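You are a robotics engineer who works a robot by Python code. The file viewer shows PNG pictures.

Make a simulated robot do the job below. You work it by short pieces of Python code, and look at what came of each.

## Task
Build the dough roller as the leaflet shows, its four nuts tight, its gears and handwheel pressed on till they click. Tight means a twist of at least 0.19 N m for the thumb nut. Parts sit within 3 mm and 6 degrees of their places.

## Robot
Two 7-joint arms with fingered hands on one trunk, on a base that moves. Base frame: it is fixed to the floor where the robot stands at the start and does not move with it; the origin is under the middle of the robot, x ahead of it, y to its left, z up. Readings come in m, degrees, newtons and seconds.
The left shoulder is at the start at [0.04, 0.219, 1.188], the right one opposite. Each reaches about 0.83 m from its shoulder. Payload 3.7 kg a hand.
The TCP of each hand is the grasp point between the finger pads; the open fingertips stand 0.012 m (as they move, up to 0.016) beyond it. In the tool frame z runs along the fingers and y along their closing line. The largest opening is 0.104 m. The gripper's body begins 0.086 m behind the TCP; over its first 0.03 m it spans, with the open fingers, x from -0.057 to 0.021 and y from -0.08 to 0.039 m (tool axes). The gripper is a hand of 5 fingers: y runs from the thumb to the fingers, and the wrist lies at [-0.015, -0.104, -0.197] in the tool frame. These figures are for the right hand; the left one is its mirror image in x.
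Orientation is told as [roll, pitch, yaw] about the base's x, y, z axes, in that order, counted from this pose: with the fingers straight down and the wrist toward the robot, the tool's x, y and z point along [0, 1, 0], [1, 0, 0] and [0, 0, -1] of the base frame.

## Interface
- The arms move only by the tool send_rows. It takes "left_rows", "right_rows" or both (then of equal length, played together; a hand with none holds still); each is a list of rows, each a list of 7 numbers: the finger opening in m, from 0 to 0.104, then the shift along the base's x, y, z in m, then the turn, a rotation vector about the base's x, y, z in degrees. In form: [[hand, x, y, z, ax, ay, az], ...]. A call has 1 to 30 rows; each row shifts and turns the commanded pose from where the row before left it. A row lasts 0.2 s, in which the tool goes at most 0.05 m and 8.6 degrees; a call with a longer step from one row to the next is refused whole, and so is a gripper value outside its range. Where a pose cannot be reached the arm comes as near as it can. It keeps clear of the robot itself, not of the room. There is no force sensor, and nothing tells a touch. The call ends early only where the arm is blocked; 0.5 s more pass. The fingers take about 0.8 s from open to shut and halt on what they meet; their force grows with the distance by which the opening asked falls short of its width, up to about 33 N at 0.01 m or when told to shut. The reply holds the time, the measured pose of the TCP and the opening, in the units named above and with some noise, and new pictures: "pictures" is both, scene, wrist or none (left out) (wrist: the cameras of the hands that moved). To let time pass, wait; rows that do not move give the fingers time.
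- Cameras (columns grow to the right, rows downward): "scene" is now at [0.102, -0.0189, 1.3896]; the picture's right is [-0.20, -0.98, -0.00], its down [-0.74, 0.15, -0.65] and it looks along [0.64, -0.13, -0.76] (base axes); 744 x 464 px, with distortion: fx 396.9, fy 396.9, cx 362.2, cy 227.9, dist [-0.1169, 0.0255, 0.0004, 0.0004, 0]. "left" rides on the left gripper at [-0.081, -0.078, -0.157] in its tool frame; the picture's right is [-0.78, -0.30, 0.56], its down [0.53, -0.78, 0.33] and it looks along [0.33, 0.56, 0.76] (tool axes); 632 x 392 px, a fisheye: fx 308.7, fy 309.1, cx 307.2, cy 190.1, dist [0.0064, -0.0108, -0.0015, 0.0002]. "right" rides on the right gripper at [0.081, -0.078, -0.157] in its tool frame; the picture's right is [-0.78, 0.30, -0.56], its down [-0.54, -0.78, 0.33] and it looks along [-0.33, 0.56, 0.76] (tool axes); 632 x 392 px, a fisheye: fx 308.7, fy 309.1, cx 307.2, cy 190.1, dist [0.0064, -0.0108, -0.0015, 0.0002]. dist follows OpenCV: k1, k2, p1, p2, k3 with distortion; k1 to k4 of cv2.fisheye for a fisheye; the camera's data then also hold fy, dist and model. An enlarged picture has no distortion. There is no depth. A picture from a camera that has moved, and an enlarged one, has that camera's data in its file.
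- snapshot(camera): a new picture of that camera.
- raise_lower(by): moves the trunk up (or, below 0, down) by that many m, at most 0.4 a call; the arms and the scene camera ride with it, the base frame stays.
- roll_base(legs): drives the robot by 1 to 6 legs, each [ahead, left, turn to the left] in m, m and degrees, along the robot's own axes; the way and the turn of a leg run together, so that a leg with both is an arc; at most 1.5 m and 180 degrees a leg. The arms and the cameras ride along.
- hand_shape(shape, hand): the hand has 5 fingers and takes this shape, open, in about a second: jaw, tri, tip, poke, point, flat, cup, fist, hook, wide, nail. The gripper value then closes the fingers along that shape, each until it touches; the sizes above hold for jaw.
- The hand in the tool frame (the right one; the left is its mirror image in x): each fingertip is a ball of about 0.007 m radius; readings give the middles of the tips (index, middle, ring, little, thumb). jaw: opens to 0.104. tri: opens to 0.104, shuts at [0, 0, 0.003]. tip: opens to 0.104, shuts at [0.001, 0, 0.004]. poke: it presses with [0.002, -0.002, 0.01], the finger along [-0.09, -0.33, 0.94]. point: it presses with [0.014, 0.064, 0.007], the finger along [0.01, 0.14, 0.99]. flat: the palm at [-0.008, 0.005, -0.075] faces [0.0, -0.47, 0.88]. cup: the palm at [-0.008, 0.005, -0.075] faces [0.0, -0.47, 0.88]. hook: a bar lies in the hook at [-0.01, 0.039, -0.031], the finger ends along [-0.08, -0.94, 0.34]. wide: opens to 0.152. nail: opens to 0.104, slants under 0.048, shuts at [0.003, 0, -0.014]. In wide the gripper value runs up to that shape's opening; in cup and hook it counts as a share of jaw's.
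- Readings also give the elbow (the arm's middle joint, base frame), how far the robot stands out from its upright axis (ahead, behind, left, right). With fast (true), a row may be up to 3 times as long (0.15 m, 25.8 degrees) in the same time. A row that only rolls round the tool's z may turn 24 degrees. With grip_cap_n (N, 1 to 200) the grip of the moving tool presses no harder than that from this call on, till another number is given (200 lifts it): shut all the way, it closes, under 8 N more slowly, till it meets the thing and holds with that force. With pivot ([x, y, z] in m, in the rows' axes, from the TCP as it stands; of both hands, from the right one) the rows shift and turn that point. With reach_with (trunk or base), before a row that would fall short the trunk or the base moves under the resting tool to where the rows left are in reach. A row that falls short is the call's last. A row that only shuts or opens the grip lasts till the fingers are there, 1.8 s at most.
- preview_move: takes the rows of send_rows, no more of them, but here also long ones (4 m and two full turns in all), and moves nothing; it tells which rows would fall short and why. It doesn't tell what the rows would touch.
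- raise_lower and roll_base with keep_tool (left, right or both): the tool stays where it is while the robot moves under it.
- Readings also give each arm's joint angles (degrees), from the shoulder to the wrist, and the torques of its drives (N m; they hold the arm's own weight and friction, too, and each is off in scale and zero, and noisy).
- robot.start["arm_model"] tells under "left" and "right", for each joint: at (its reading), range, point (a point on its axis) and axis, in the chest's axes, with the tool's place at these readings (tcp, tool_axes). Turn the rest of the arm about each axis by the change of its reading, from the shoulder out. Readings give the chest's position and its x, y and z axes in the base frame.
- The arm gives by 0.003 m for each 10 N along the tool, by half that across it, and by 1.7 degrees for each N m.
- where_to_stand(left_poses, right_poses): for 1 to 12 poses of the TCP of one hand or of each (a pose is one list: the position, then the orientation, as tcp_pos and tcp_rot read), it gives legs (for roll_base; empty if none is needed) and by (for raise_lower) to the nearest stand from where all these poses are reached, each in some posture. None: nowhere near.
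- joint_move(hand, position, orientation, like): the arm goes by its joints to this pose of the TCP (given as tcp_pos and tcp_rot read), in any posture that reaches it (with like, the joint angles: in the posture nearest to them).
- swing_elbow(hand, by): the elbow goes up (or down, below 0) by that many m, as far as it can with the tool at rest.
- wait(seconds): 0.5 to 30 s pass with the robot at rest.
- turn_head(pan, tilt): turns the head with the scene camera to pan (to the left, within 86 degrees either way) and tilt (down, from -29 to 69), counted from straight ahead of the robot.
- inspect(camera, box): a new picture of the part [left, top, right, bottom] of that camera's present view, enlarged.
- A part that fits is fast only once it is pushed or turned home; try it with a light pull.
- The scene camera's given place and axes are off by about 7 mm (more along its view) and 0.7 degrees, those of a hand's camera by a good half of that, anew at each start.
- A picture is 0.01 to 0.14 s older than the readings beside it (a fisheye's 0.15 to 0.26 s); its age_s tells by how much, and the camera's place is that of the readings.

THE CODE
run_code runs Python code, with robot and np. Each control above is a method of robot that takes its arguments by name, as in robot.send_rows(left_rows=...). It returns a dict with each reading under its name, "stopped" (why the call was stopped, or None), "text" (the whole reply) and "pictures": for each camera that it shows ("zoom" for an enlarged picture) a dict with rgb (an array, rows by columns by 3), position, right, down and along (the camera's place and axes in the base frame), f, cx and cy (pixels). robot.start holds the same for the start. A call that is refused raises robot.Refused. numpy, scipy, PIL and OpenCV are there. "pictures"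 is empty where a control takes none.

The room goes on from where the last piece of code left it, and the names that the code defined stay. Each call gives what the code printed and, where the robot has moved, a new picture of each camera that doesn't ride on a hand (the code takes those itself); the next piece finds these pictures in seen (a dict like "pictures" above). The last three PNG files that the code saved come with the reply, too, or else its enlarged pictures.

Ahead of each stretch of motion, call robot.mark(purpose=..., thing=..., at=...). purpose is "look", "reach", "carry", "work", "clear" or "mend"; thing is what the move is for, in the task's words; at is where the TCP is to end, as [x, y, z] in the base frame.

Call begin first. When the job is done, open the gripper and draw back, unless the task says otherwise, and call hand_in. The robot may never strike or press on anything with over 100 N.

Request:
begin()

```text
The code runs in /workdir/runs/start0.
t: 0.0
left_tcp_pos: [0.3563, -0.0529, 1.1639]
left_tcp_rot: [0.1, 0.0, 0.0]
left_finger_gap: 0.1038
left_shape: jaw
left_fingertips: [[-0.0063, 0.058, 0.0033], [0.0116, 0.0588, 0.0047], [0.0283, 0.0598, 0.0001], [0.0429, 0.0568, -0.019], [0.0, -0.0587, 0.0024]]
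left_joint angles: [127.3, 10.1, -88.2, 112.3, 91.0, -91.6, 102.3]
left_joint torques: [10.96, 1.21, 5.65, -3.7, -0.62, -0.22, -0.08]
left_elbow: [0.2934, 0.2542, 1.3814]
right_tcp_pos: [0.2813, -0.4026, 1.1141]
right_tcp_rot: [0.1, 0.0, 0.1]
right_finger_gap: 0.1037
right_shape: jaw
right_fingertips: [[0.0064, 0.058, 0.0029], [-0.0109, 0.0593, 0.0042], [-0.0277, 0.0587, -0.0005], [-0.0433, 0.0566, -0.0193], [0.0001, -0.0589, 0.0017]]
right_joint angles: [71.2, 120.7, -47.7, 135.3, 102.1, -66.2, 22.1]
right_joint torques: [0.56, 3.15, 4.75, -3.36, -0.28, 0.69, 0.12]
right_elbow: [-0.0983, -0.4998, 1.2481]
trunk travel left (down, up): [-0.425, 0.046]
robot x, y, heading: [0.0007, -0.0042, -0.1]
stands out: [0.433, 0.327, 0.309, 0.574]
chest position: [-0.0, -0.0013, 1.1875]
chest axes: [[1.0, 0.0, -0.0004], [0.0, 1.0, 0.002], [0.0004, -0.002, 1.0]]
head pan, tilt: [-11.2, 49.2]
at 0 s; pictures: scene
```

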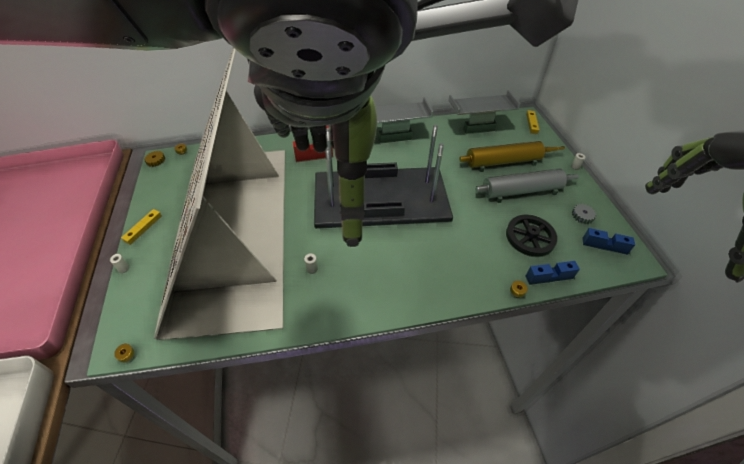

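```python
import json
print(robot.start.keys())
print(robot.start['arm_model'])
from PIL import Image
def save(p,name):
    Image.fromarray(np.asarray(p['rgb']).astype('uint8')).save(name)
r=robot.snapshot(camera='left'); print(r['text']); save(r['pictures']['left'],'l.png')
print({k:v for k,v in r['pictures']['left'].items() if k!='rgb'})
r=robot.snapshot(camera='right'); save(r['pictures']['right'],'r.png')
print({k:v for k,v in r['pictures']['right'].items() if k!='rgb'})
r=robot.inspect(camera='scene',box=[420,80,680,310]); print(r['pictures'].keys()); save(r['pictures']['zoom'],'z.png')
print({k:v for k,v in r['pictures']['zoom'].items() if k!='rgb'}, r['pictures']['zoom']['rgb'].shape)
print([m for m in dir(robot) if not m.startswith('_')])
```

```text
dict_keys(['stopped', 'text', 't', 'left_tcp_pos', 'left_tcp_rot', 'left_finger_gap', 'left_shape', 'left_fingertips', 'left_joint angles', 'left_joint torques', 'left_elbow', 'right_tcp_pos', 'right_tcp_rot', 'right_finger_gap', 'right_shape', 'right_fingertips', 'right_joint angles', 'right_joint torques', 'right_elbow', 'trunk travel left (down, up)', 'robot x, y, heading', 'stands out', 'chest position', 'chest axes', 'head pan, tilt', 'pictures', 'arm_model'])
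{'left': {'at': [127.32, 10.05, -88.19, 112.26, 90.99, -91.57, 102.25], 'range': [[-66.0, 170.0], [-23.0, 147.0], [-147.0, 147.0], [2.0, 144.0], [-164.0, 164.0], [-115.0, 115.0], [-172.0, 172.0]], 'point': [[0.0395, 0.153, 0.0003], [0.0395, 0.2215, 0.0002], [0.114, 0.2382, 0.057], [0.2902, 0.2576, 0.1922], [0.2882, 0.1618, 0.1946], [0.2512, -0.0327, 0.1741], [0.2843, -0.0329, 0.1301]], 'axis': [[0.0, -1.0, 0.002], [-0.6066, 0.0016, 0.795], [-0.7828, -0.1758, -0.5969], [0.6107, -0.0327, -0.7912], [0.1859, 0.9771, 0.103], [-0.7802, 0.2106, -0.589], [-0.6021, 0.0024, 0.7984]], 'slides': [False, False, False, False, False, False, False], 'tcp': [0.3557, -0.0483, -0.0231], 'tool_axes': [[0.0, 1.0, -0.0029], [1.0, 0.0, 0.0004], [0.0004, -0.0029, -1.0]]}, 'right': {'at': [71.22, 120.74, -47.7, 135.3, 102.11, -66.2, 22.13], 'range': [[-66.0, 170.0], [-23.0, 147.0], [-147.0, 147.0], [2.0, 144.0], [-164.0, 164.0], [-115.0, 115.0], [-172.0, 172.0]], 'point': [[0.0395, -0.1483, 0.0009], [0.0395, -0.2168, 0.001], [-0.0066, -0.2985, 0.0168], [-0.0977, -0.4968, 0.0624], [-0.0067, -0.4819, 0.0884], [0.1764, -0.4132, 0.1256], [0.2096, -0.4133, 0.0817]], 'axis': [[0.0, -1.0, 0.002], [-0.3215, -0.0019, -0.9469], [-0.484, -0.8591, 0.166], [-0.3099, 0.3458, 0.8857], [0.9197, 0.3453, 0.187], [0.3008, -0.9256, 0.2297], [0.6021, -0.0024, -0.7984]], 'slides': [False, False, False, False, False, False, False], 'tcp': [0.281, -0.3988, -0.0716], 'tool_axes': [[-0.0001, 1.0, -0.0031], [1.0, 0.0001, 0.0004], [0.0004, -0.0031, -1.0]]}}
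taken
{'position': array([ 0.2782, -0.1346,  1.3193]), 'right': array([-0.2963, -0.7754, -0.5575]), 'down': array([-0.7771,  0.5352, -0.3313]), 'along': array([ 0.5553,  0.3351, -0.7612]), 'f': 308.7, 'cx': 307.2, 'cy': 190.1, 'fy': 309.1, 'dist': array([ 0.0064, -0.0108, -0.0015,  0.0002]), 'model': 'fisheye', 'age_s': 0.218}
{'position': array([ 0.2032, -0.3217,  1.2697]), 'right': array([ 0.2971, -0.7764,  0.5559]), 'down': array([-0.7766, -0.5352, -0.3324]), 'along': array([ 0.5555, -0.333 , -0.762 ]), 'f': 308.7, 'cx': 307.2, 'cy': 190.1, 'fy': 309.1, 'dist': array([ 0.0064, -0.0108, -0.0015,  0.0002]), 'model': 'fisheye', 'age_s': 0.2}
dict_keys(['zoom'])
{'position': array([ 0.102 , -0.0189,  1.3896]), 'right': array([-0.195 , -0.9808, -0.0019]), 'down': array([-0.7427,  0.1489, -0.6528]), 'along': array([ 0.6406, -0.1259, -0.7575]), 'f': 730.6, 'cx': -1.5, 'cy': 298.2, 'age_s': 0.042} (462, 744, 3)
['Refused', 'start']
at 0 s; pictures: l.png, r.png, z.png
```

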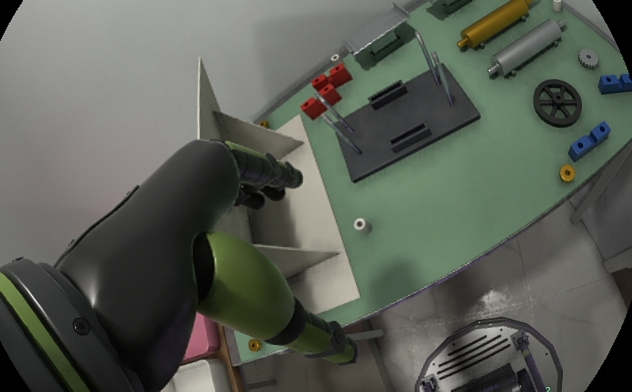

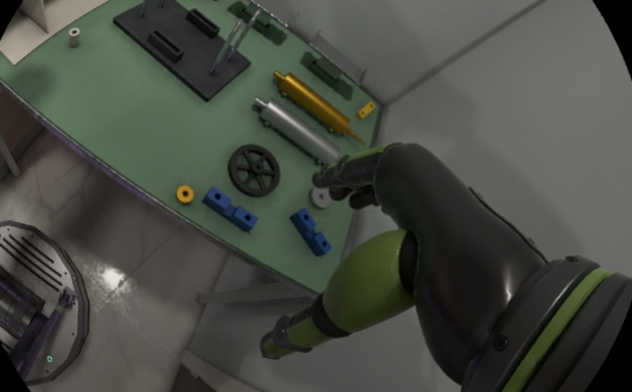

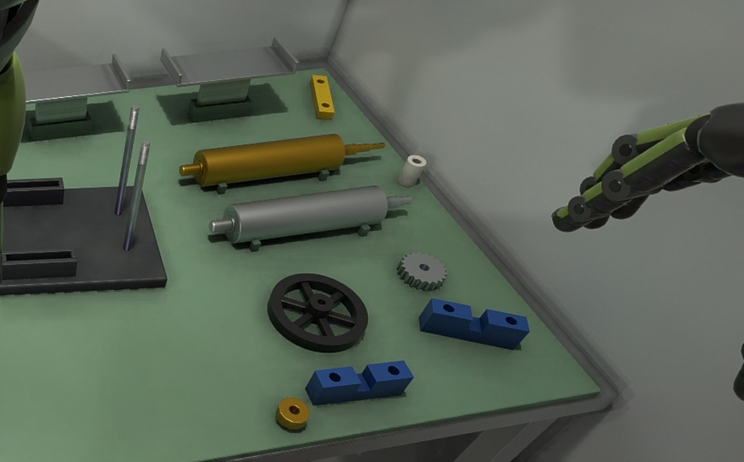

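```python
import cv2
from scipy.spatial.transform import Rotation as Rot
def ray(p,u,v):
    f=p['f']; fy=p.get('fy',f)
    if 'dist' in p and p.get('model')=='fisheye':
        K=np.array([[f,0,p['cx']],[0,fy,p['cy']],[0,0,1.]])
        xy=cv2.fisheye.undistortPoints(np.array([[[u,v]]],float),K,np.array(p['dist'],float)).ravel()
    elif 'dist' in p:
        K=np.array([[f,0,p['cx']],[0,fy,p['cy']],[0,0,1.]])
        xy=cv2.undistortPointsIter(np.array([[[u,v]]],float),K,np.array(p['dist'],float),None,None,(cv2.TERM_CRITERIA_COUNT|cv2.TERM_CRITERIA_EPS,100,1e-9)).ravel()
    else:
        xy=np.array([(u-p['cx'])/f,(v-p['cy'])/fy])
    d=np.array(p['right'])*xy[0]+np.array(p['down'])*xy[1]+np.array(p['along'])
    return np.array(p['position'],float),d/np.linalg.norm(d)
def proj(p,X):
    X=np.atleast_2d(np.array(X,float))-np.array(p['position'])
    c=np.stack([X@np.array(p['right']),X@np.array(p['down']),X@np.array(p['along'])],1)
    f=p['f']; fy=p.get('fy',f)
    if 'dist' in p and p.get('model')=='fisheye':
        r=np.hypot(c[:,0],c[:,1]); th=np.arctan2(r,c[:,2]); k=p['dist']
        td=th*(1+k[0]*th**2+k[1]*th**4+k[2]*th**6+k[3]*th**8)
        s=td/np.maximum(r,1e-12)
        uv=np.stack([f*c[:,0]*s+p['cx'],fy*c[:,1]*s+p['cy']],1)
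    elif 'dist' in p:
        K=np.array([[f,0,p['cx']],[0,fy,p['cy']],[0,0,1.]])
        uv=cv2.projectPoints(c,np.zeros(3),np.zeros(3),K,np.array(p['dist'],float))[0].reshape(-1,2)
    else:
        uv=np.stack([f*c[:,0]/c[:,2]+p['cx'],fy*c[:,1]/c[:,2]+p['cy']],1)
    return uv if len(uv)>1 else uv[0]
def onz(p,u,v,z):
    o,d=ray(p,u,v); return o+d*(z-o[2])/d[2]
def tri(obs):
    A=np.zeros((3,3));b=np.zeros(3);rs=[]
    for p,u,v in obs:
        o,d=ray(p,u,v); M=np.eye(3)-np.outer(d,d); A+=M;b+=M@o; rs.append((o,M))
    X=np.linalg.solve(A,b)
    return X,[float(np.linalg.norm(M@(X-o))) for o,M in rs]
np.set_printoptions(precision=4,suppress=True,linewidth=150)
S0=robot.snapshot(camera='scene')['pictures']['scene']
L0=robot.snapshot(camera='left')['pictures']['left']
R0=robot.snapshot(camera='right')['pictures']['right']
print({k:v for k,v in S0.items() if k!='rgb'})
print('nut',tri([(S0,519.5,287),(L0,568,173),(R0,185,194)]))
print('spacer',tri([(S0,310,258),(L0,360,225),(R0,74,33)]))
print('wheel',tri([(S0,532,231),(L0,557,102),(R0,254,168)]))
def zoom(cam,box,name=None):
    p=robot.inspect(camera=cam,box=[int(b) for b in box])['pictures']['zoom']
    if name: save(p,name)
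    return p
z1=zoom('scene',[70,40,330,400],'z1.png')
z2=zoom('scene',[270,90,530,260],'z2.png')
z3=zoom('left',[250,0,490,190],'z3.png')
```

```text
{'position': array([ 0.102 , -0.0189,  1.3896]), 'right': array([-0.195 , -0.9808, -0.0019]), 'down': array([-0.7427,  0.1489, -0.6528]), 'along': array([ 0.6406, -0.1259, -0.7575]), 'f': 396.9, 'cx': 362.2, 'cy': 227.9, 'fy': 396.9, 'dist': array([-0.1169,  0.0255,  0.0004,  0.0004,  0.    ]), 'model': 'radial', 'age_s': 0.042}
nut (array([ 0.3734, -0.3267,  0.8656]), [0.003677778511549061, 0.003148994894484624, 0.0014163100401850986])
spacer (array([ 0.4839, -0.0086,  0.8791]), [0.003361319458957922, 0.00317929649254038, 0.0026447006311807546])
wheel (array([ 0.4734, -0.3968,  0.868 ]), [0.0034070294771924494, 0.0025318046371318953, 0.0015871408552031202])
at 0 s; pictures: z1.png, z2.png, z3.png
```

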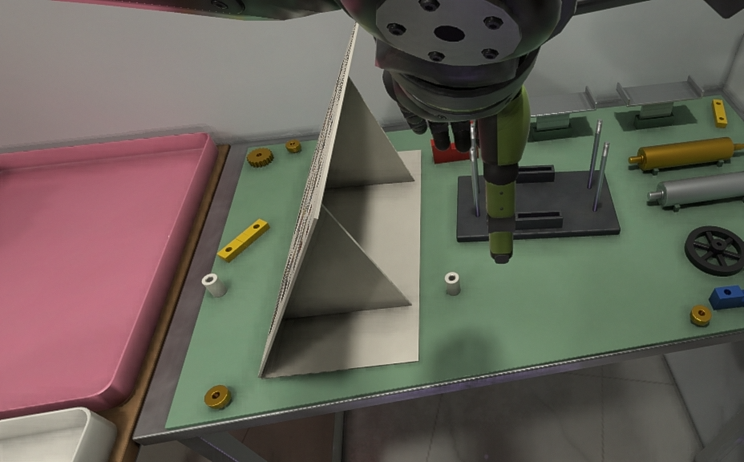

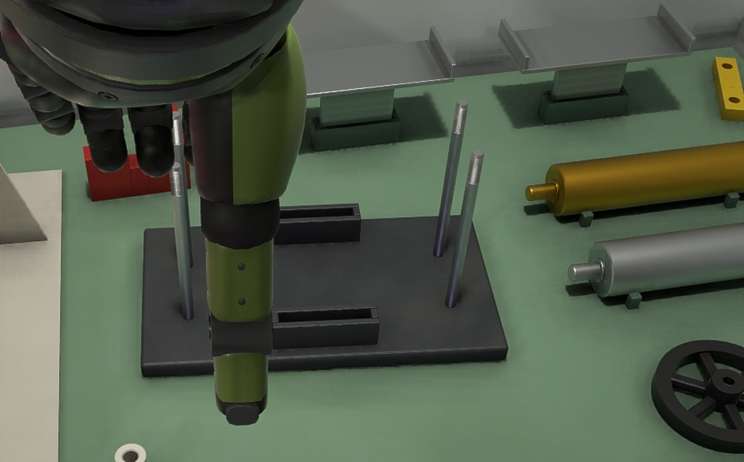

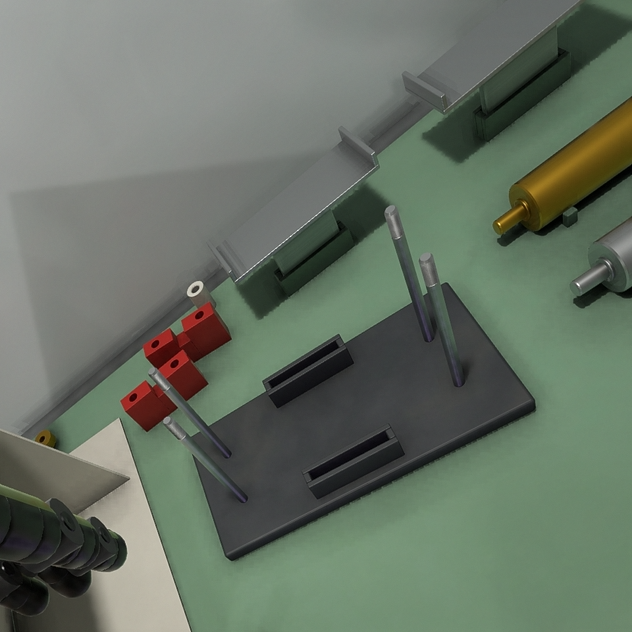

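```python
print('bottom near',onz(S0,157,337,0.85))
print('base near right',onz(S0,283,327,0.85),'base far right',onz(S0,284,150,0.85))
print('top far',tri([(S0,235,48),(L0,200,57)]))
print('base far right',tri([(S0,284,150),(L0,300,114)]))
print('base near right',tri([(S0,283,327),(L0,359,297)]))
o,d=ray(S0,203,198); 
for z in [1.0,1.05,1.1,1.15]: print(onz(S0,203,198,z))
for n,(u,v) in dict(nutA=(124,351),spA=(119,265),ybar=(141,226),gear=(154,158),nutB=(181,149),tablecorner=(66,382),tfl=(130,148),tfr=(535,105),tnr=(676,279)).items(): print(n,onz(S0,u,v,0.86))
print('plate',onz(S0,314,224,0.865),onz(S0,453,216,0.865),onz(S0,315,172,0.865),onz(S0,441,166,0.865))
```

```text
bottom near [0.4069 0.2358 0.85  ]
base near right [0.3901 0.0454 0.85  ] base far right [0.8125 0.0152 0.85  ]
top far (array([0.8111, 0.0645, 1.1049]), [0.01643204253140301, 0.01643204253140331])
base far right (array([0.7955, 0.0148, 0.8642]), [0.0010605558592868846, 0.001060555859287028])
base near right (array([0.3777, 0.043 , 0.8746]), [0.0007927784162826803, 0.0007927784162827765])
[0.5308 0.1267 1.    ]
[0.4758 0.1081 1.05  ]
[0.4207 0.0894 1.1   ]
[0.3657 0.0707 1.15  ]
nutA [0.3865 0.2785 0.86  ]
spA [0.5497 0.3158 0.86  ]
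ybar [0.6345 0.2912 0.86  ]
gear [0.8357 0.2978 0.86  ]
nutB [0.8542 0.2405 0.86  ]
tablecorner [0.3514 0.3576 0.86  ]
tfl [0.887  0.3611 0.86  ]
tfr [ 0.8646 -0.6121  0.86  ]
tnr [ 0.3337 -0.6054  0.86  ]
plate [ 0.5713 -0.0245  0.865 ] [ 0.5413 -0.272   0.865 ] [ 0.7087 -0.0424  0.865 ] [ 0.6771 -0.2955  0.865 ]
at 0 s; pictures: none, as the robot has not moved
```

```python
R00=np.array([[0,1,0],[1,0,0],[0,0,-1.]]).T
def Rrpy(rpy): return Rot.from_euler('xyz',rpy,degrees=True).as_matrix()@R00
def rpyR(R): return Rot.from_matrix(R@R00.T).as_euler('xyz',degrees=True)
def Rax(ax,deg):
    ax={'x':[1,0,0],'y':[0,1,0],'z':[0,0,1]}.get(ax,ax) if isinstance(ax,str) else ax
    ax=np.array(ax,float); return Rot.from_rotvec(ax/np.linalg.norm(ax)*np.radians(deg)).as_matrix()
CAM={}
for h,p in (('left',L0),('right',R0)):
    R=Rrpy(robot.start[h+'_tcp_rot']); t=np.array(robot.start[h+'_tcp_pos'])
    CAM[h]=dict(pos=R.T@(p['position']-t),right=R.T@p['right'],down=R.T@p['down'],along=R.T@p['along'])
print(CAM)
def vcam(h,pos,R):
    c=dict(L0 if h=='left' else R0); k=CAM[h]
    c.update(position=np.array(pos)+R@k['pos'],right=R@k['right'],down=R@k['down'],along=R@k['along']); return c
board=np.array([[0.407,0.236,0.85],[0.825,0.205,0.85],[0.81,0.06,1.115],[0.40,0.085,1.115]])
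ims=[]
for pos,rpy in [((0.47,0.42,1.08),(0,0,-40)),((0.5,0.42,1.08),(0,0,-50)),((0.5,0.42,1.08),(-15,0,-40)),((0.5,0.42,1.06),(0,-15,-50))]:
    c=vcam('left',pos,Rrpy(rpy)); uv=proj(c,board); print(c['position'],uv.round(0).tolist())
    im=L0['rgb'].copy(); cv2.polylines(im,[uv.astype(np.int32)],True,(255,0,0),2); ims.append(im)
Image.fromarray(np.vstack([np.hstack(ims[:2]),np.hstack(ims[2:])])).save('a.png')
```

```text
{'left': {'pos': array([-0.0814, -0.0781, -0.1555]), 'right': array([-0.7764, -0.2963,  0.5561]), 'down': array([ 0.5346, -0.7771,  0.3322]), 'along': array([0.3338, 0.5553, 0.7618])}, 'right': {'pos': array([ 0.0813, -0.078 , -0.1555]), 'right': array([-0.7759,  0.2957, -0.5573]), 'down': array([-0.5344, -0.7775,  0.3315]), 'along': array([-0.3353,  0.5549,  0.7614])}}
[0.3578 0.4078 1.2355] [[500.0, 159.0], [286.0, 105.0], [236.0, -39.0], [490.0, -99.0]]
[0.3874 0.4275 1.2355] [[500.0, 149.0], [273.0, 130.0], [210.0, -12.0], [462.0, -102.0]]
[0.4155 0.4408 1.2513] [[483.0, 203.0], [269.0, 119.0], [258.0, -38.0], [533.0, -30.0]]
[0.3633 0.4563 1.19  ] [[526.0, 181.0], [302.0, 168.0], [250.0, 24.0], [467.0, -78.0]]
at 0 s; pictures: a.png
```

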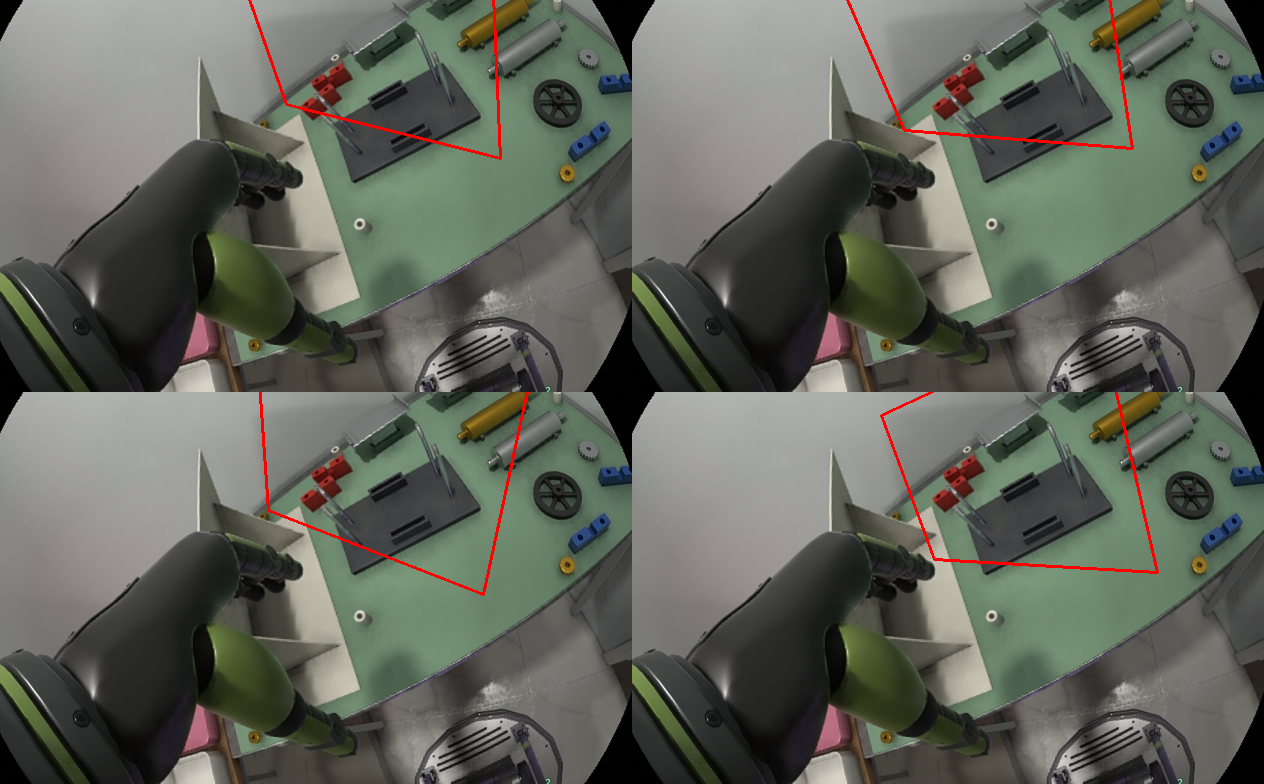

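```python
from scipy.spatial.transform import Slerp
ST={}
def upd(r):
    global last
    last=r
    for h in ('left','right'):
        if h+'_tcp_pos' in r:
            ST[h]=dict(p=np.array(r[h+'_tcp_pos']),R=Rrpy(r[h+'_tcp_rot']),g=r[h+'_finger_gap'])
upd(robot.start)
CMD={h:dict(p=ST[h]['p'].copy(),R=ST[h]['R'].copy(),g=0.104) for h in ST}
def mkrows(h,wps,step=0.045,ang=8.0,start=None):
    # wps: list of (pos,R,g); None keeps
    s=start or CMD[h]; p,R,g=s['p'].copy(),s['R'].copy(),s['g']; rows=[]
    for w in wps:
        p2=p if w[0] is None else np.array(w[0],float); R2=R if w[1] is None else w[1]; g2=g if w[2] is None else w[2]
        st=w[3] if len(w)>3 and w[3] else step
        rv=np.degrees(Rot.from_matrix(R2@R.T).as_rotvec())
        n=int(max(1,np.ceil(np.linalg.norm(p2-p)/st-1e-9),np.ceil(np.linalg.norm(rv)/ang-1e-9)))
        for i in range(n):
            rows.append([float(g+(g2-g)*(i+1)/n)]+[float(x) for x in (p2-p)/n]+[float(x) for x in rv/n])
        p,R,g=p2,R2,g2
    return rows,dict(p=p,R=R,g=g)
ims=[]
for pos,rpy in [((0.48,0.42,1.12),(-35,0,-25)),((0.5,0.42,1.12),(-35,-10,-30)),((0.5,0.44,1.10),(-40,-10,-20)),((0.5,0.42,1.10),(-30,-20,-40))]:
    c=vcam('left',pos,Rrpy(rpy)); uv=proj(c,board); print(c['position'],uv.round(0).tolist())
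    im=L0['rgb'].copy(); cv2.polylines(im,[uv.astype(np.int32)],True,(255,0,0),2); ims.append(im)
    rows,_=mkrows('left',[((0.35,0.1,1.2),None,None),((0.37,0.25,1.19),None,None),(pos,Rrpy(rpy),None)])
    print(robot.preview_move(left_rows=rows)['text'])
Image.fromarray(np.vstack([np.hstack(ims[:2]),np.hstack(ims[2:])])).save('a.png')
```

```text
[0.4187 0.4734 1.2941] [[427.0, 275.0], [274.0, 126.0], [332.0, -10.0], [552.0, 109.0]]
every row is in reach
left fingertips at the last pose, as now bent (base frame): [[0.529, 0.39, 1.121], [0.536, 0.402, 1.11], [0.544, 0.416, 1.104], [0.551, 0.439, 1.111], [0.426, 0.445, 1.118]]
[0.4185 0.4931 1.2779] [[444.0, 299.0], [273.0, 171.0], [318.0, 31.0], [544.0, 112.0]]
every row is in reach
left fingertips at the last pose, as now bent (base frame): [[0.546, 0.387, 1.131], [0.555, 0.397, 1.121], [0.565, 0.41, 1.115], [0.573, 0.432, 1.121], [0.449, 0.449, 1.108]]
[0.4126 0.5118 1.2553] [[450.0, 313.0], [299.0, 161.0], [366.0, 30.0], [576.0, 138.0]]
every row is in reach
left fingertips at the last pose, as now bent (base frame): [[0.551, 0.416, 1.112], [0.558, 0.426, 1.1], [0.566, 0.44, 1.093], [0.57, 0.464, 1.097], [0.445, 0.46, 1.088]]
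[0.4025 0.5113 1.2381] [[464.0, 291.0], [264.0, 207.0], [284.0, 60.0], [513.0, 77.0]]
every row is in reach
left fingertips at the last pose, as now bent (base frame): [[0.537, 0.381, 1.121], [0.549, 0.389, 1.112], [0.562, 0.4, 1.108], [0.572, 0.421, 1.115], [0.457, 0.455, 1.079]]
at 0 s; pictures: scene, a.png
```

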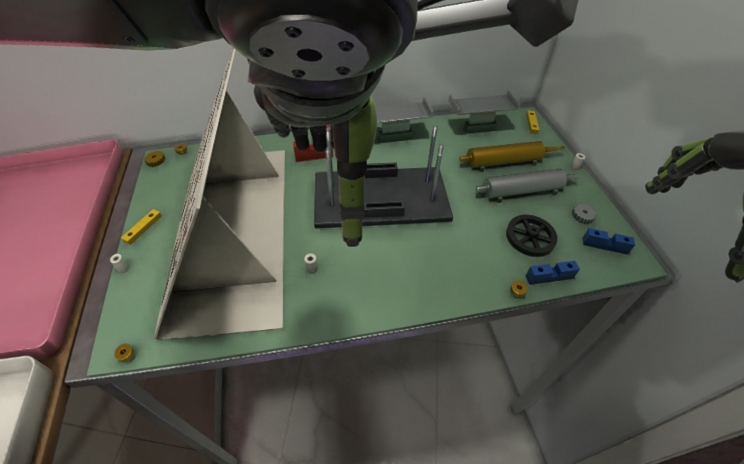

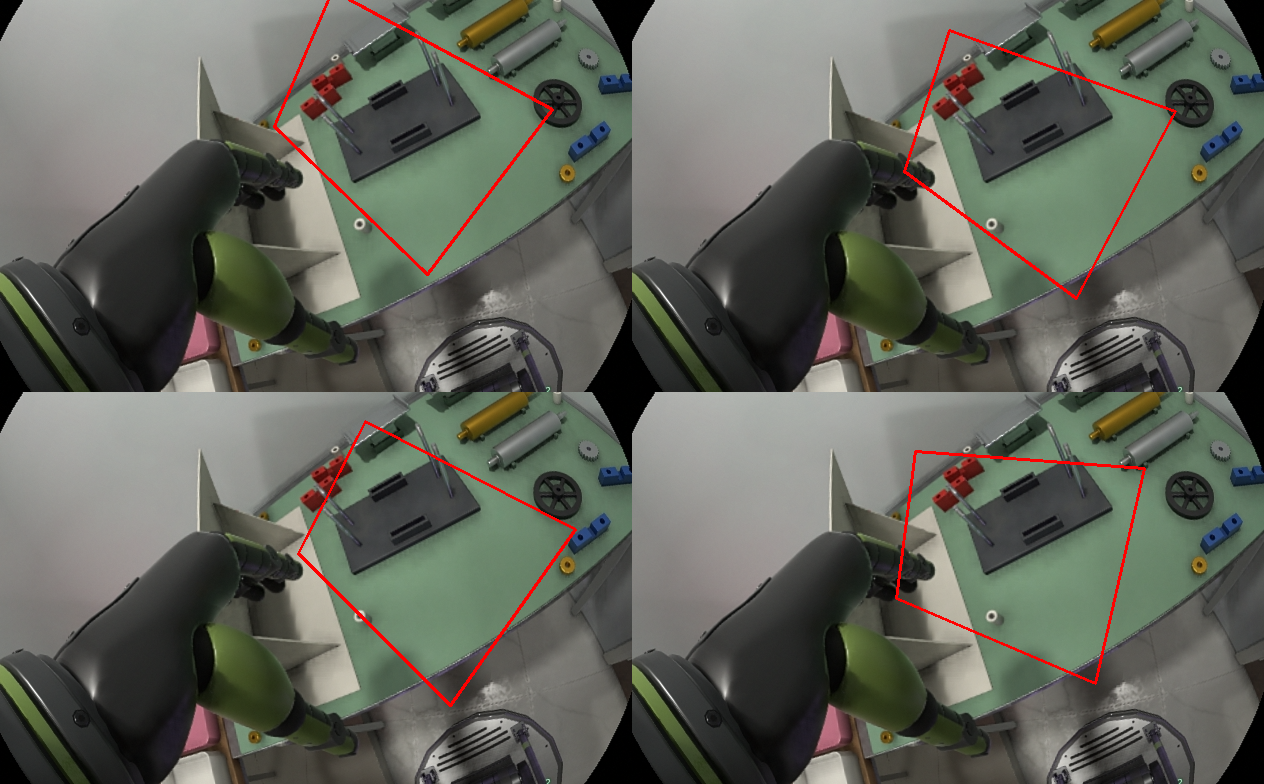

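```python
def show(r):
    for h in ('left','right'):
        print(h,np.round(r[h+'_tcp_pos'],4),np.round(r[h+'_tcp_rot'],1),'gap',r[h+'_finger_gap'],'err',np.round((ST[h]['p']-CMD[h]['p'])*1000,1))
    if r['stopped']: print('STOPPED',r['stopped'],r['text'])
def go(h,wps,step=0.045,ang=8.0,quiet=False,**kw):
    rows,end=mkrows(h,wps,step,ang)
    return send(h,rows,end,quiet=quiet,**kw)
def send(h,rows,end,quiet=False,**kw):
    r=None
    for i in range(0,len(rows),30):
        r=robot.send_rows(**{h+'_rows':rows[i:i+30]},**kw); upd(r)
        if r['stopped']:
            CMD[h]=dict(p=ST[h]['p'].copy(),R=ST[h]['R'].copy(),g=end['g']); show(r); raise RuntimeError('stopped')
    CMD[h]=end
    if not quiet: show(r)
    return r
robot.mark(purpose='look',thing='leaflet',at=[0.52,0.43,1.09])
r=go('left',[((0.345,0.08,1.20),None,None),((0.38,0.24,1.19),Rrpy((-15,-4,-8)),None),((0.52,0.43,1.09),Rrpy((-40,-10,-20)),None)])
print(r['text'])
L1=robot.snapshot(camera='left')['pictures']['left']; save(L1,'l.png')
```

```text
left [0.5208 0.4307 1.0895] [-39.9  -9.7 -19.9] gap 0.1035 err [ 0.8  0.7 -0.5]
right [ 0.2823 -0.4008  1.1138] [0.  0.1 0.1] gap 0.1037 err [ 1.   1.8 -0.3]
t: 4.0
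left_tcp_pos: [0.5208, 0.4307, 1.0895]
left_tcp_rot: [-39.9, -9.7, -19.9]
left_finger_gap: 0.1035
left_shape: jaw
left_fingertips: [[-0.0063, 0.058, 0.0033], [0.0116, 0.0588, 0.0047], [0.0283, 0.0598, 0.0001], [0.0429, 0.0568, -0.019], [0.0, -0.0587, 0.0024]]
left_joint angles: [90.7, 69.4, -86.2, 54.4, 145.3, -75.9, -30.0]
left_joint torques: [11.17, -1.17, 6.61, 0.0, 1.05, 0.26, -0.13]
left_elbow: [0.1696, 0.5075, 1.1936]
right_tcp_pos: [0.2823, -0.4008, 1.1138]
right_tcp_rot: [0.0, 0.1, 0.1]
right_finger_gap: 0.1037
right_shape: jaw
right_fingertips: [[0.0064, 0.058, 0.0029], [-0.0109, 0.0593, 0.0042], [-0.0277, 0.0587, -0.0005], [-0.0433, 0.0566, -0.0193], [0.0001, -0.0589, 0.0017]]
right_joint angles: [71.3, 121.0, -48.5, 135.3, 101.9, -65.6, 21.8]
right_joint torques: [0.48, 2.91, 4.86, -3.4, -0.28, 0.67, 0.12]
right_elbow: [-0.0997, -0.498, 1.2468]
left joints allow a turn about the tool's z of: [30.0, -130.0]
trunk travel left (down, up): [-0.425, 0.046]
robot x, y, heading: [0.0007, -0.0042, -0.1]
stands out: [0.601, 0.325, 0.666, 0.57]
chest position: [0.0006, 0.0001, 1.1889]
chest axes: [[1.0, 0.0, -0.0005], [0.0, 1.0, -0.0004], [0.0005, 0.0004, 1.0]]
head pan, tilt: [-11.2, 49.2]
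at 4 s; pictures: scene, l.png
```

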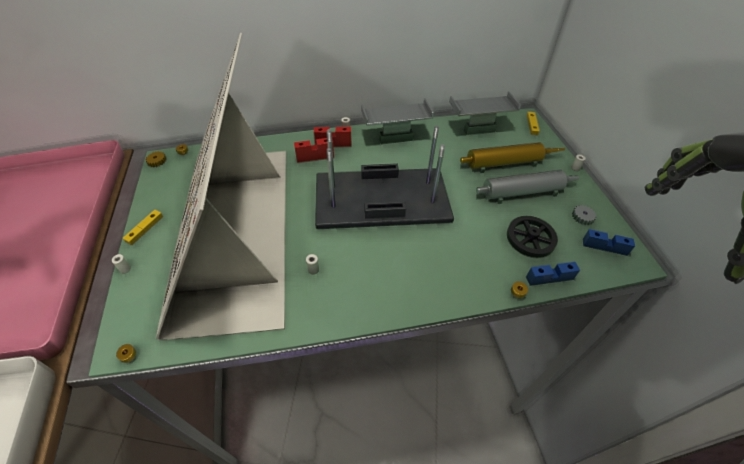

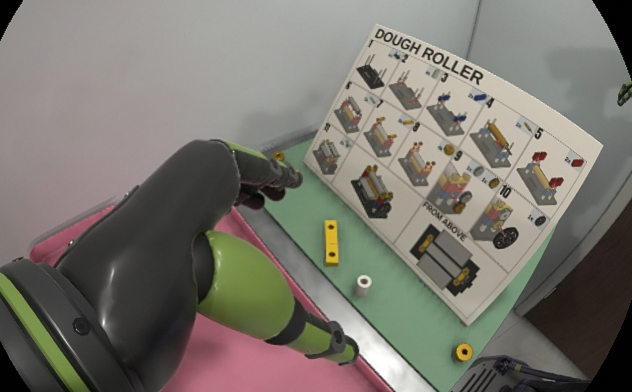

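```python
S1=seen['scene']
TL,e=tri([(S1,240,33),(L1,377,24)]);print(TL,e)
TR,e=tri([(S1,204,205),(L1,603,146)]);print(TR,e)
BR,e=tri([(S1,160,337),(L1,469,325)]);print(BR,e)
BL=TL+BR-TR; print(BL,proj(L1,BL))
print(np.linalg.norm(TL-TR),np.linalg.norm(TR-BR))
def rectify(p,O,U,V,W,H):
    uu,vv=np.meshgrid((np.arange(W)+.5)/W,(np.arange(H)+.5)/H)
    X=O+uu.reshape(-1,1)*U+vv.reshape(-1,1)*V
    uv=proj(p,X).reshape(H,W,2).astype(np.float32)
    return cv2.remap(np.asarray(p['rgb']),uv[...,0],uv[...,1],cv2.INTER_CUBIC)
def zoom_pts(cam,base,pts,m=2):
    uv=proj(base,pts); a=uv.min(0)-m; b=uv.max(0)+m
    H,W=base['rgb'].shape[:2]
    return zoom(cam,[max(0,a[0]),max(0,a[1]),min(W,b[0]+1),min(H,b[1]+1)])
U=TR-TL;V=BR-TR
def panel(u0,v0,u1,v1,scale=2400):
    O=TL+u0*U+v0*V; u=(u1-u0)*U; v=(v1-v0)*V
    p=zoom_pts('left',L1,[O,O+u,O+v,O+u+v])
    return rectify(p,O,u,v,int(np.linalg.norm(u)*scale),int(np.linalg.norm(v)*scale))
Image.fromarray(panel(-0.02,-0.02,1.02,1.02,2400)).save('a.png')
```

```text
[0.8031 0.0565 1.1204] [0.0021722225742539436, 0.0021722225742536578]
[0.3847 0.0829 1.1222] [0.0027761729088101443, 0.0027761729088102414]
[0.3977 0.232  0.8581] [0.005036626964331196, 0.00503662696433111]
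[0.816  0.2056 0.8563] [305.2007 162.5535]
0.41917025004390035 0.3035642063315342
at 4 s; pictures: a.png
```

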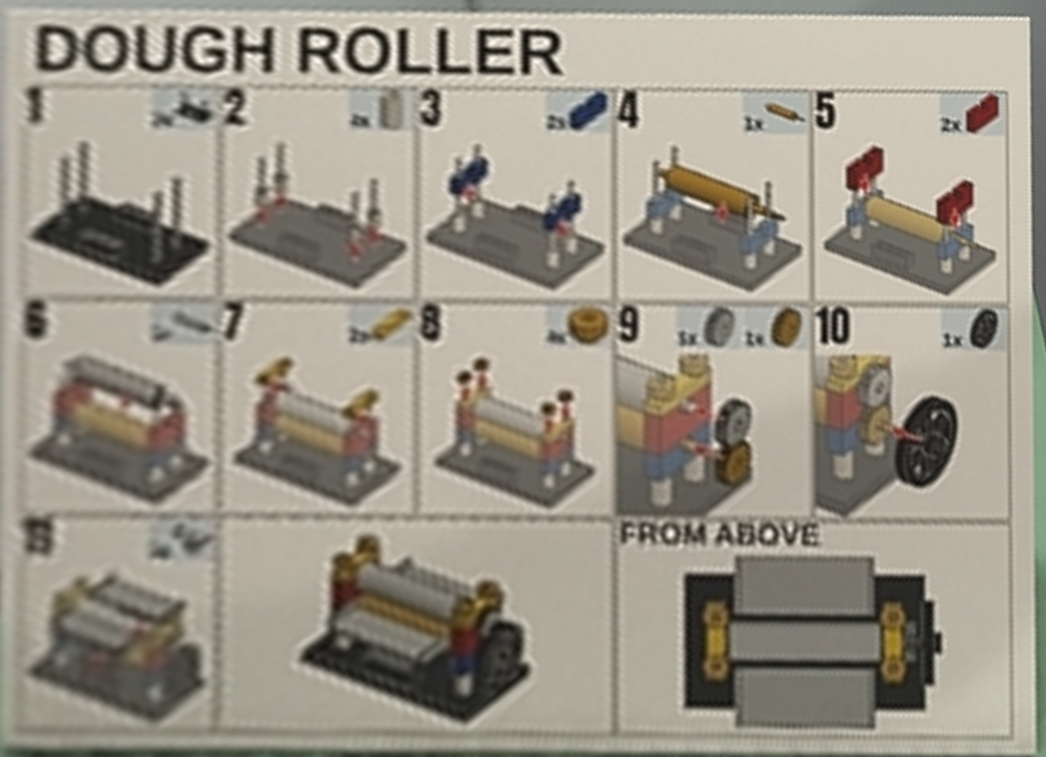

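```python
us=[0.0,0.2,0.4,0.595,0.79,0.99]; vs=[0.095,0.39,0.69,0.995]
P={}
k=1
for j in range(3):
    for i in range(5):
        P[k]=panel(us[i]-0.008,vs[j]-0.008,us[i+1]+0.008,vs[j+1]+0.008,6000); P[k]=cv2.resize(P[k],(520,570)); k+=1
Image.fromarray(np.vstack([np.hstack([P[1],P[2],P[3]]),np.hstack([P[4],P[5],P[6]])])).save('a.png')
Image.fromarray(np.vstack([np.hstack([P[7],P[8],P[9]]),np.hstack([P[10],P[11],P[11]*0])])).save('b.png')
A=panel(0.24,0.68,0.56,1.0,6000);B=panel(0.6,0.68,0.97,1.0,6000)
Image.fromarray(np.hstack([A,B])).save('c.png')
```

```text
at 4 s; pictures: a.png, b.png, c.png
```

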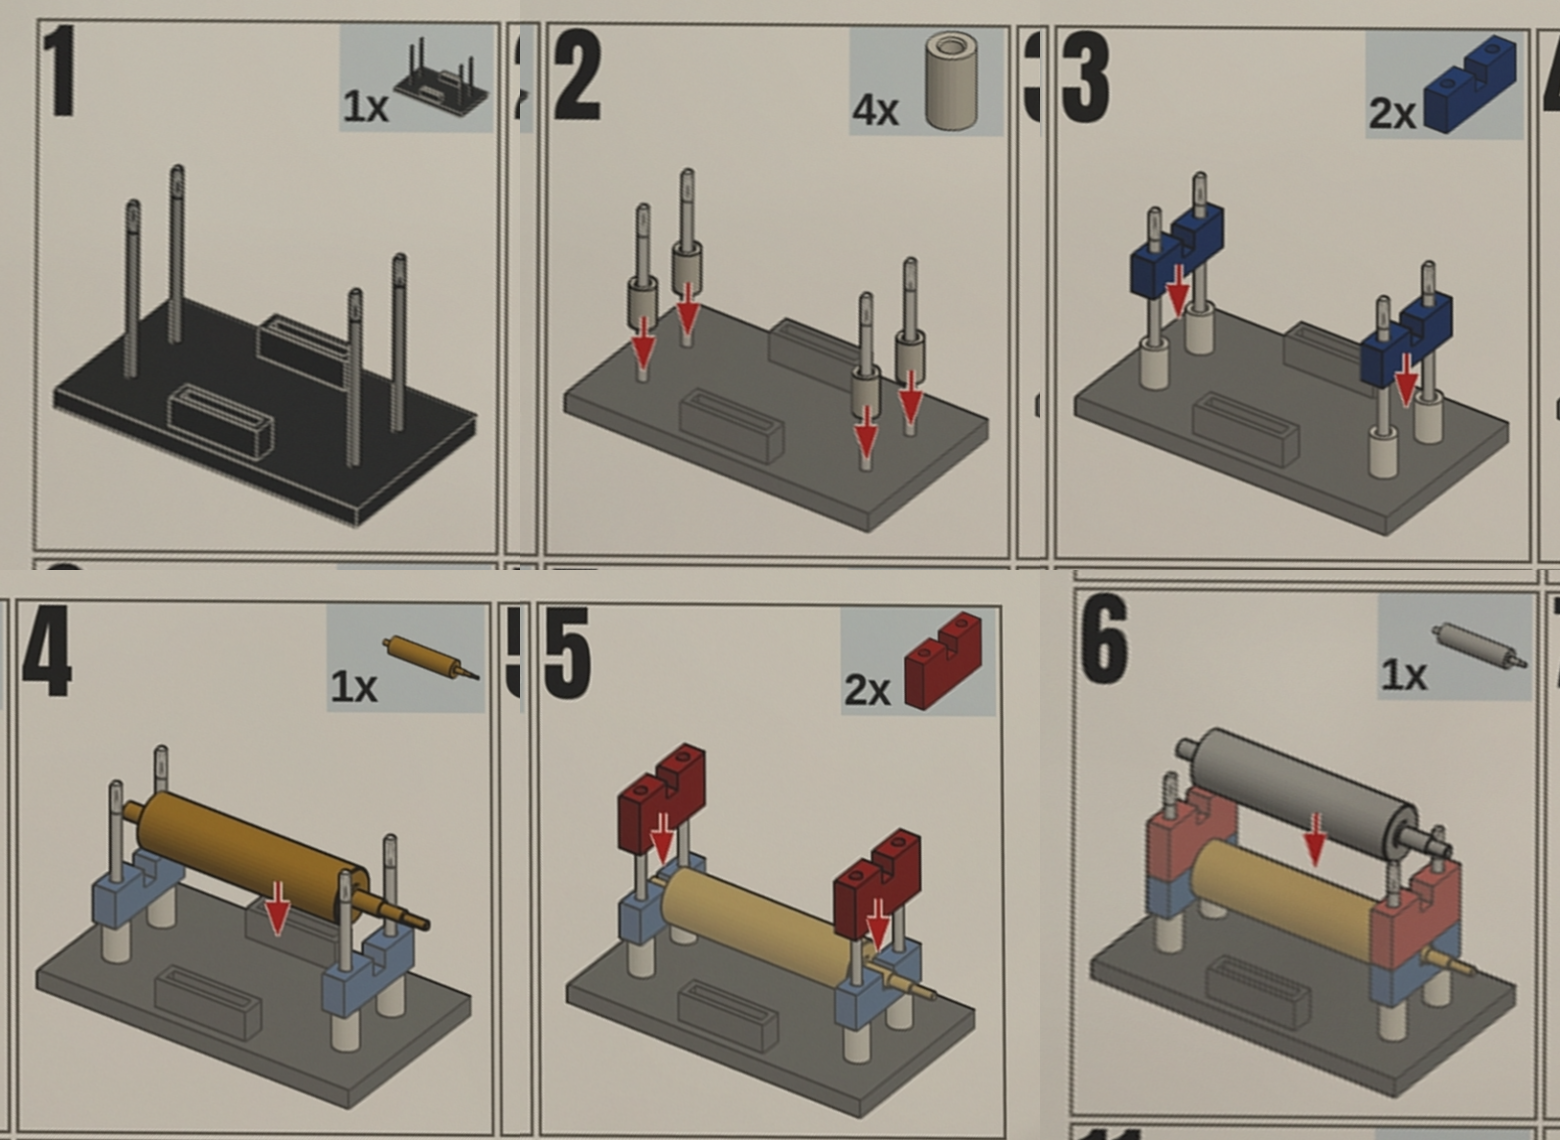

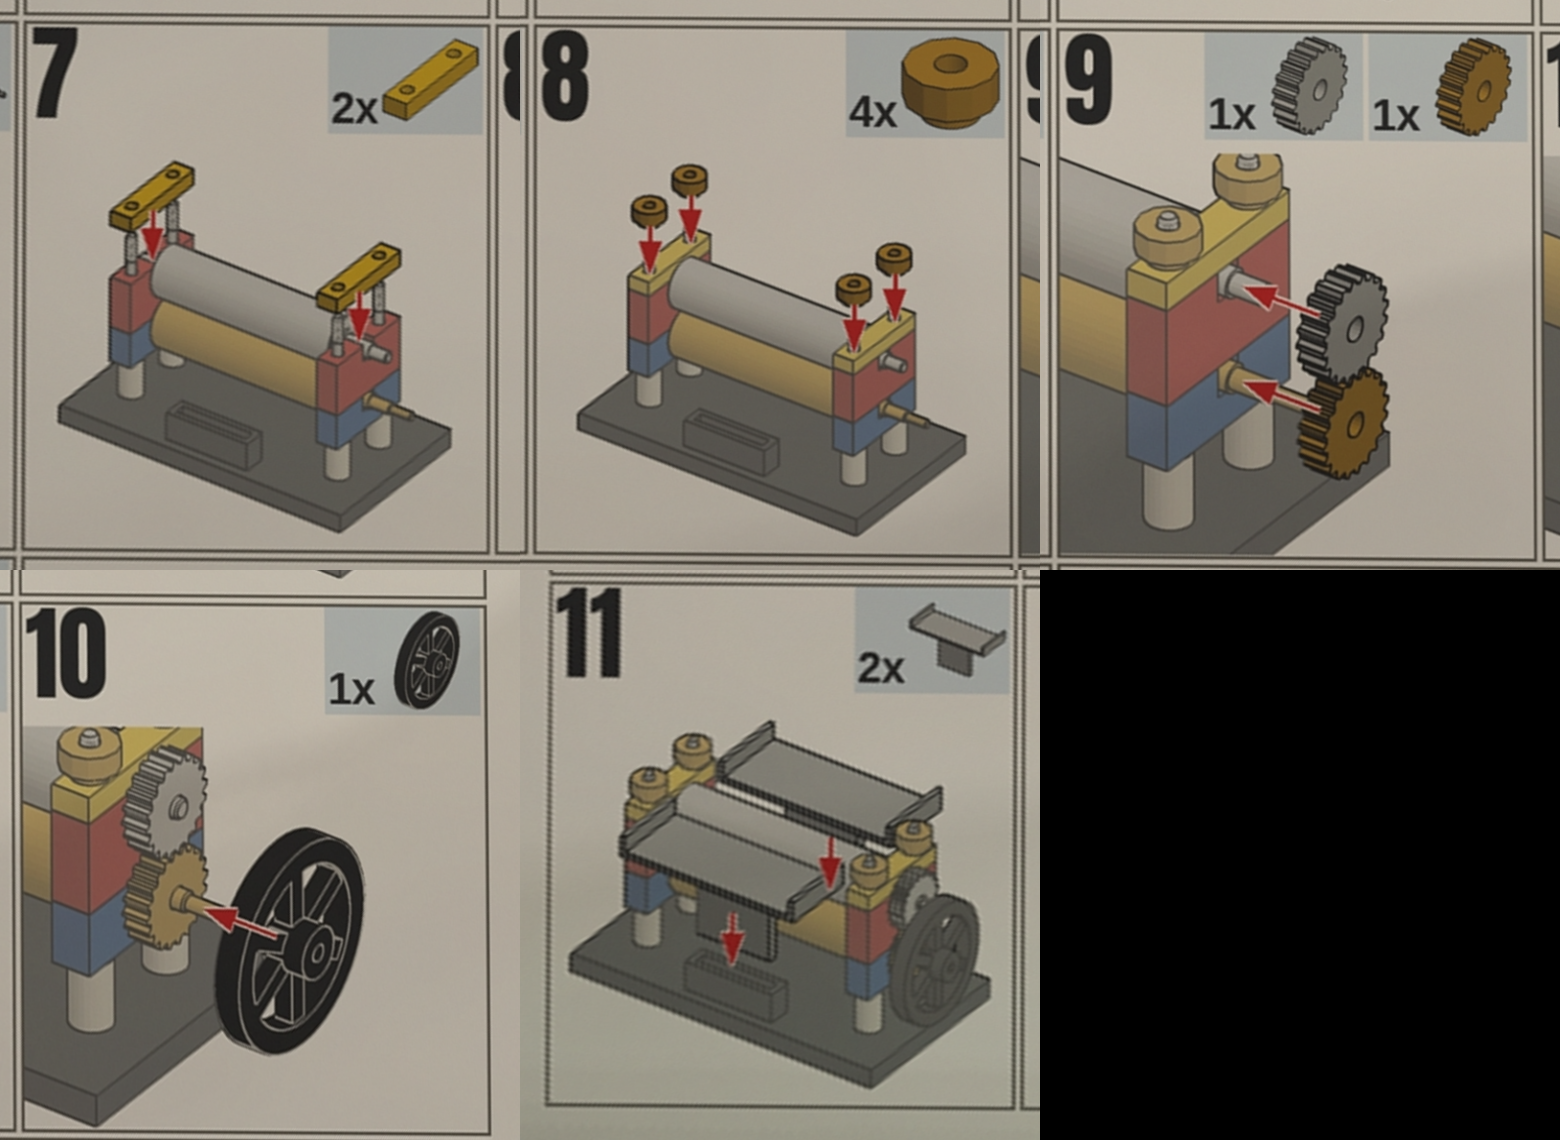

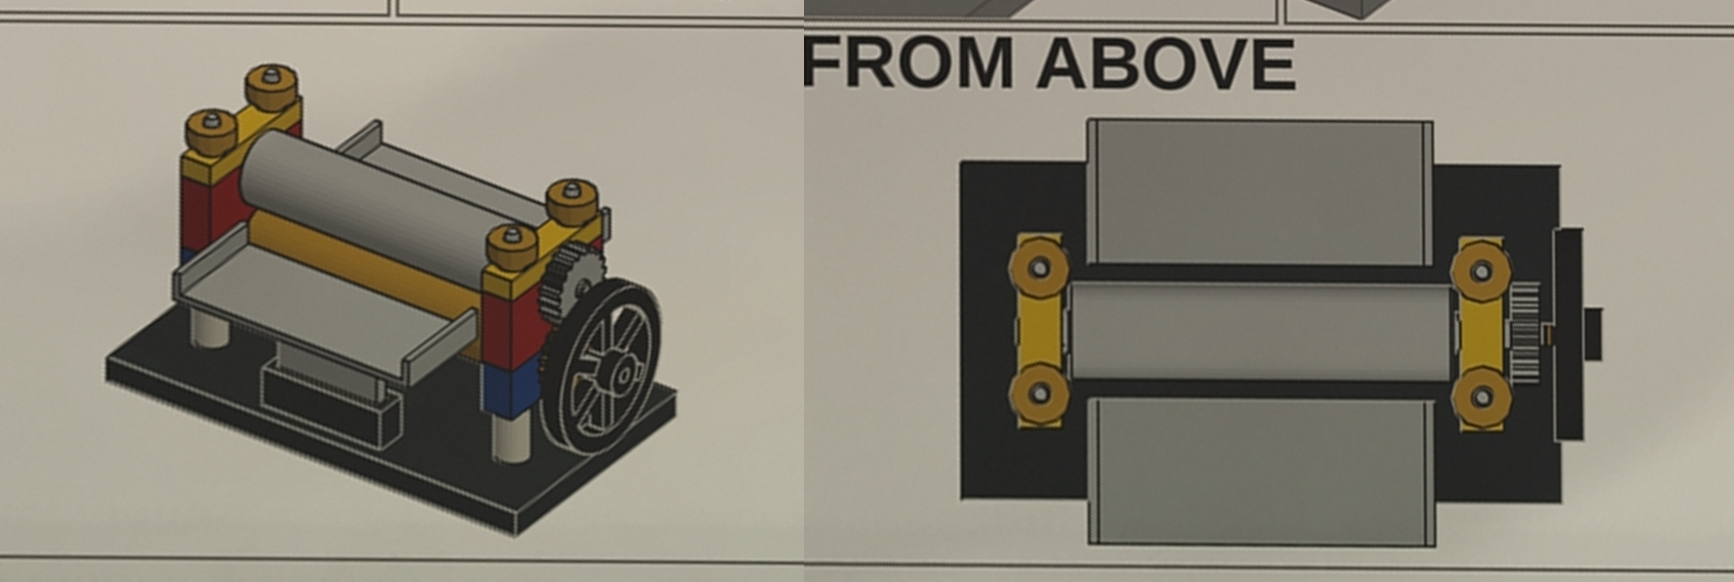

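```python
np.save('leaflet.npy',np.array([P[k] for k in range(1,12)]))
Z={}
Z['s_base']=zoom('scene',[305,120,465,230]); Z['s_red']=zoom('scene',[280,100,404,177]); Z['s_tray']=zoom('scene',[355,85,545,145]);Z['s_roll']=zoom('scene',[450,105,600,205])
Z['s_near']=zoom('scene',[495,195,645,305]); Z['s_left']=zoom('scene',[100,135,220,280])
def grid(ims,n=2):
    ims=[np.asarray(i['rgb'] if isinstance(i,dict) else i) for i in ims]
    H=max(i.shape[0] for i in ims);W=max(i.shape[1] for i in ims)
    ims=[np.pad(i,((0,H-i.shape[0]),(0,W-i.shape[1]),(0,0))) for i in ims]
    while len(ims)%n: ims.append(ims[0]*0)
    return np.vstack([np.hstack(ims[i:i+n]) for i in range(0,len(ims),n)])
def sv(im,name): Image.fromarray(np.asarray(im['rgb'] if isinstance(im,dict) else im).astype('uint8')).save(name)
for k in Z: print(k,Z[k]['rgb'].shape,Z[k]['f'])
sv(grid([Z['s_base'],Z['s_red']]),'a.png');sv(grid([Z['s_tray'],Z['s_roll']]),'b.png');sv(grid([Z['s_near'],Z['s_left']]),'c.png')
```

```text
s_base (462, 744, 3) 1639.7
s_red (462, 744, 3) 2314.3
s_tray (462, 744, 3) 1493.9
s_roll (462, 744, 3) 1717.9
s_near (462, 744, 3) 1564.6
s_left (462, 744, 3) 1193.3
at 4 s; pictures: a.png, b.png, c.png
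```

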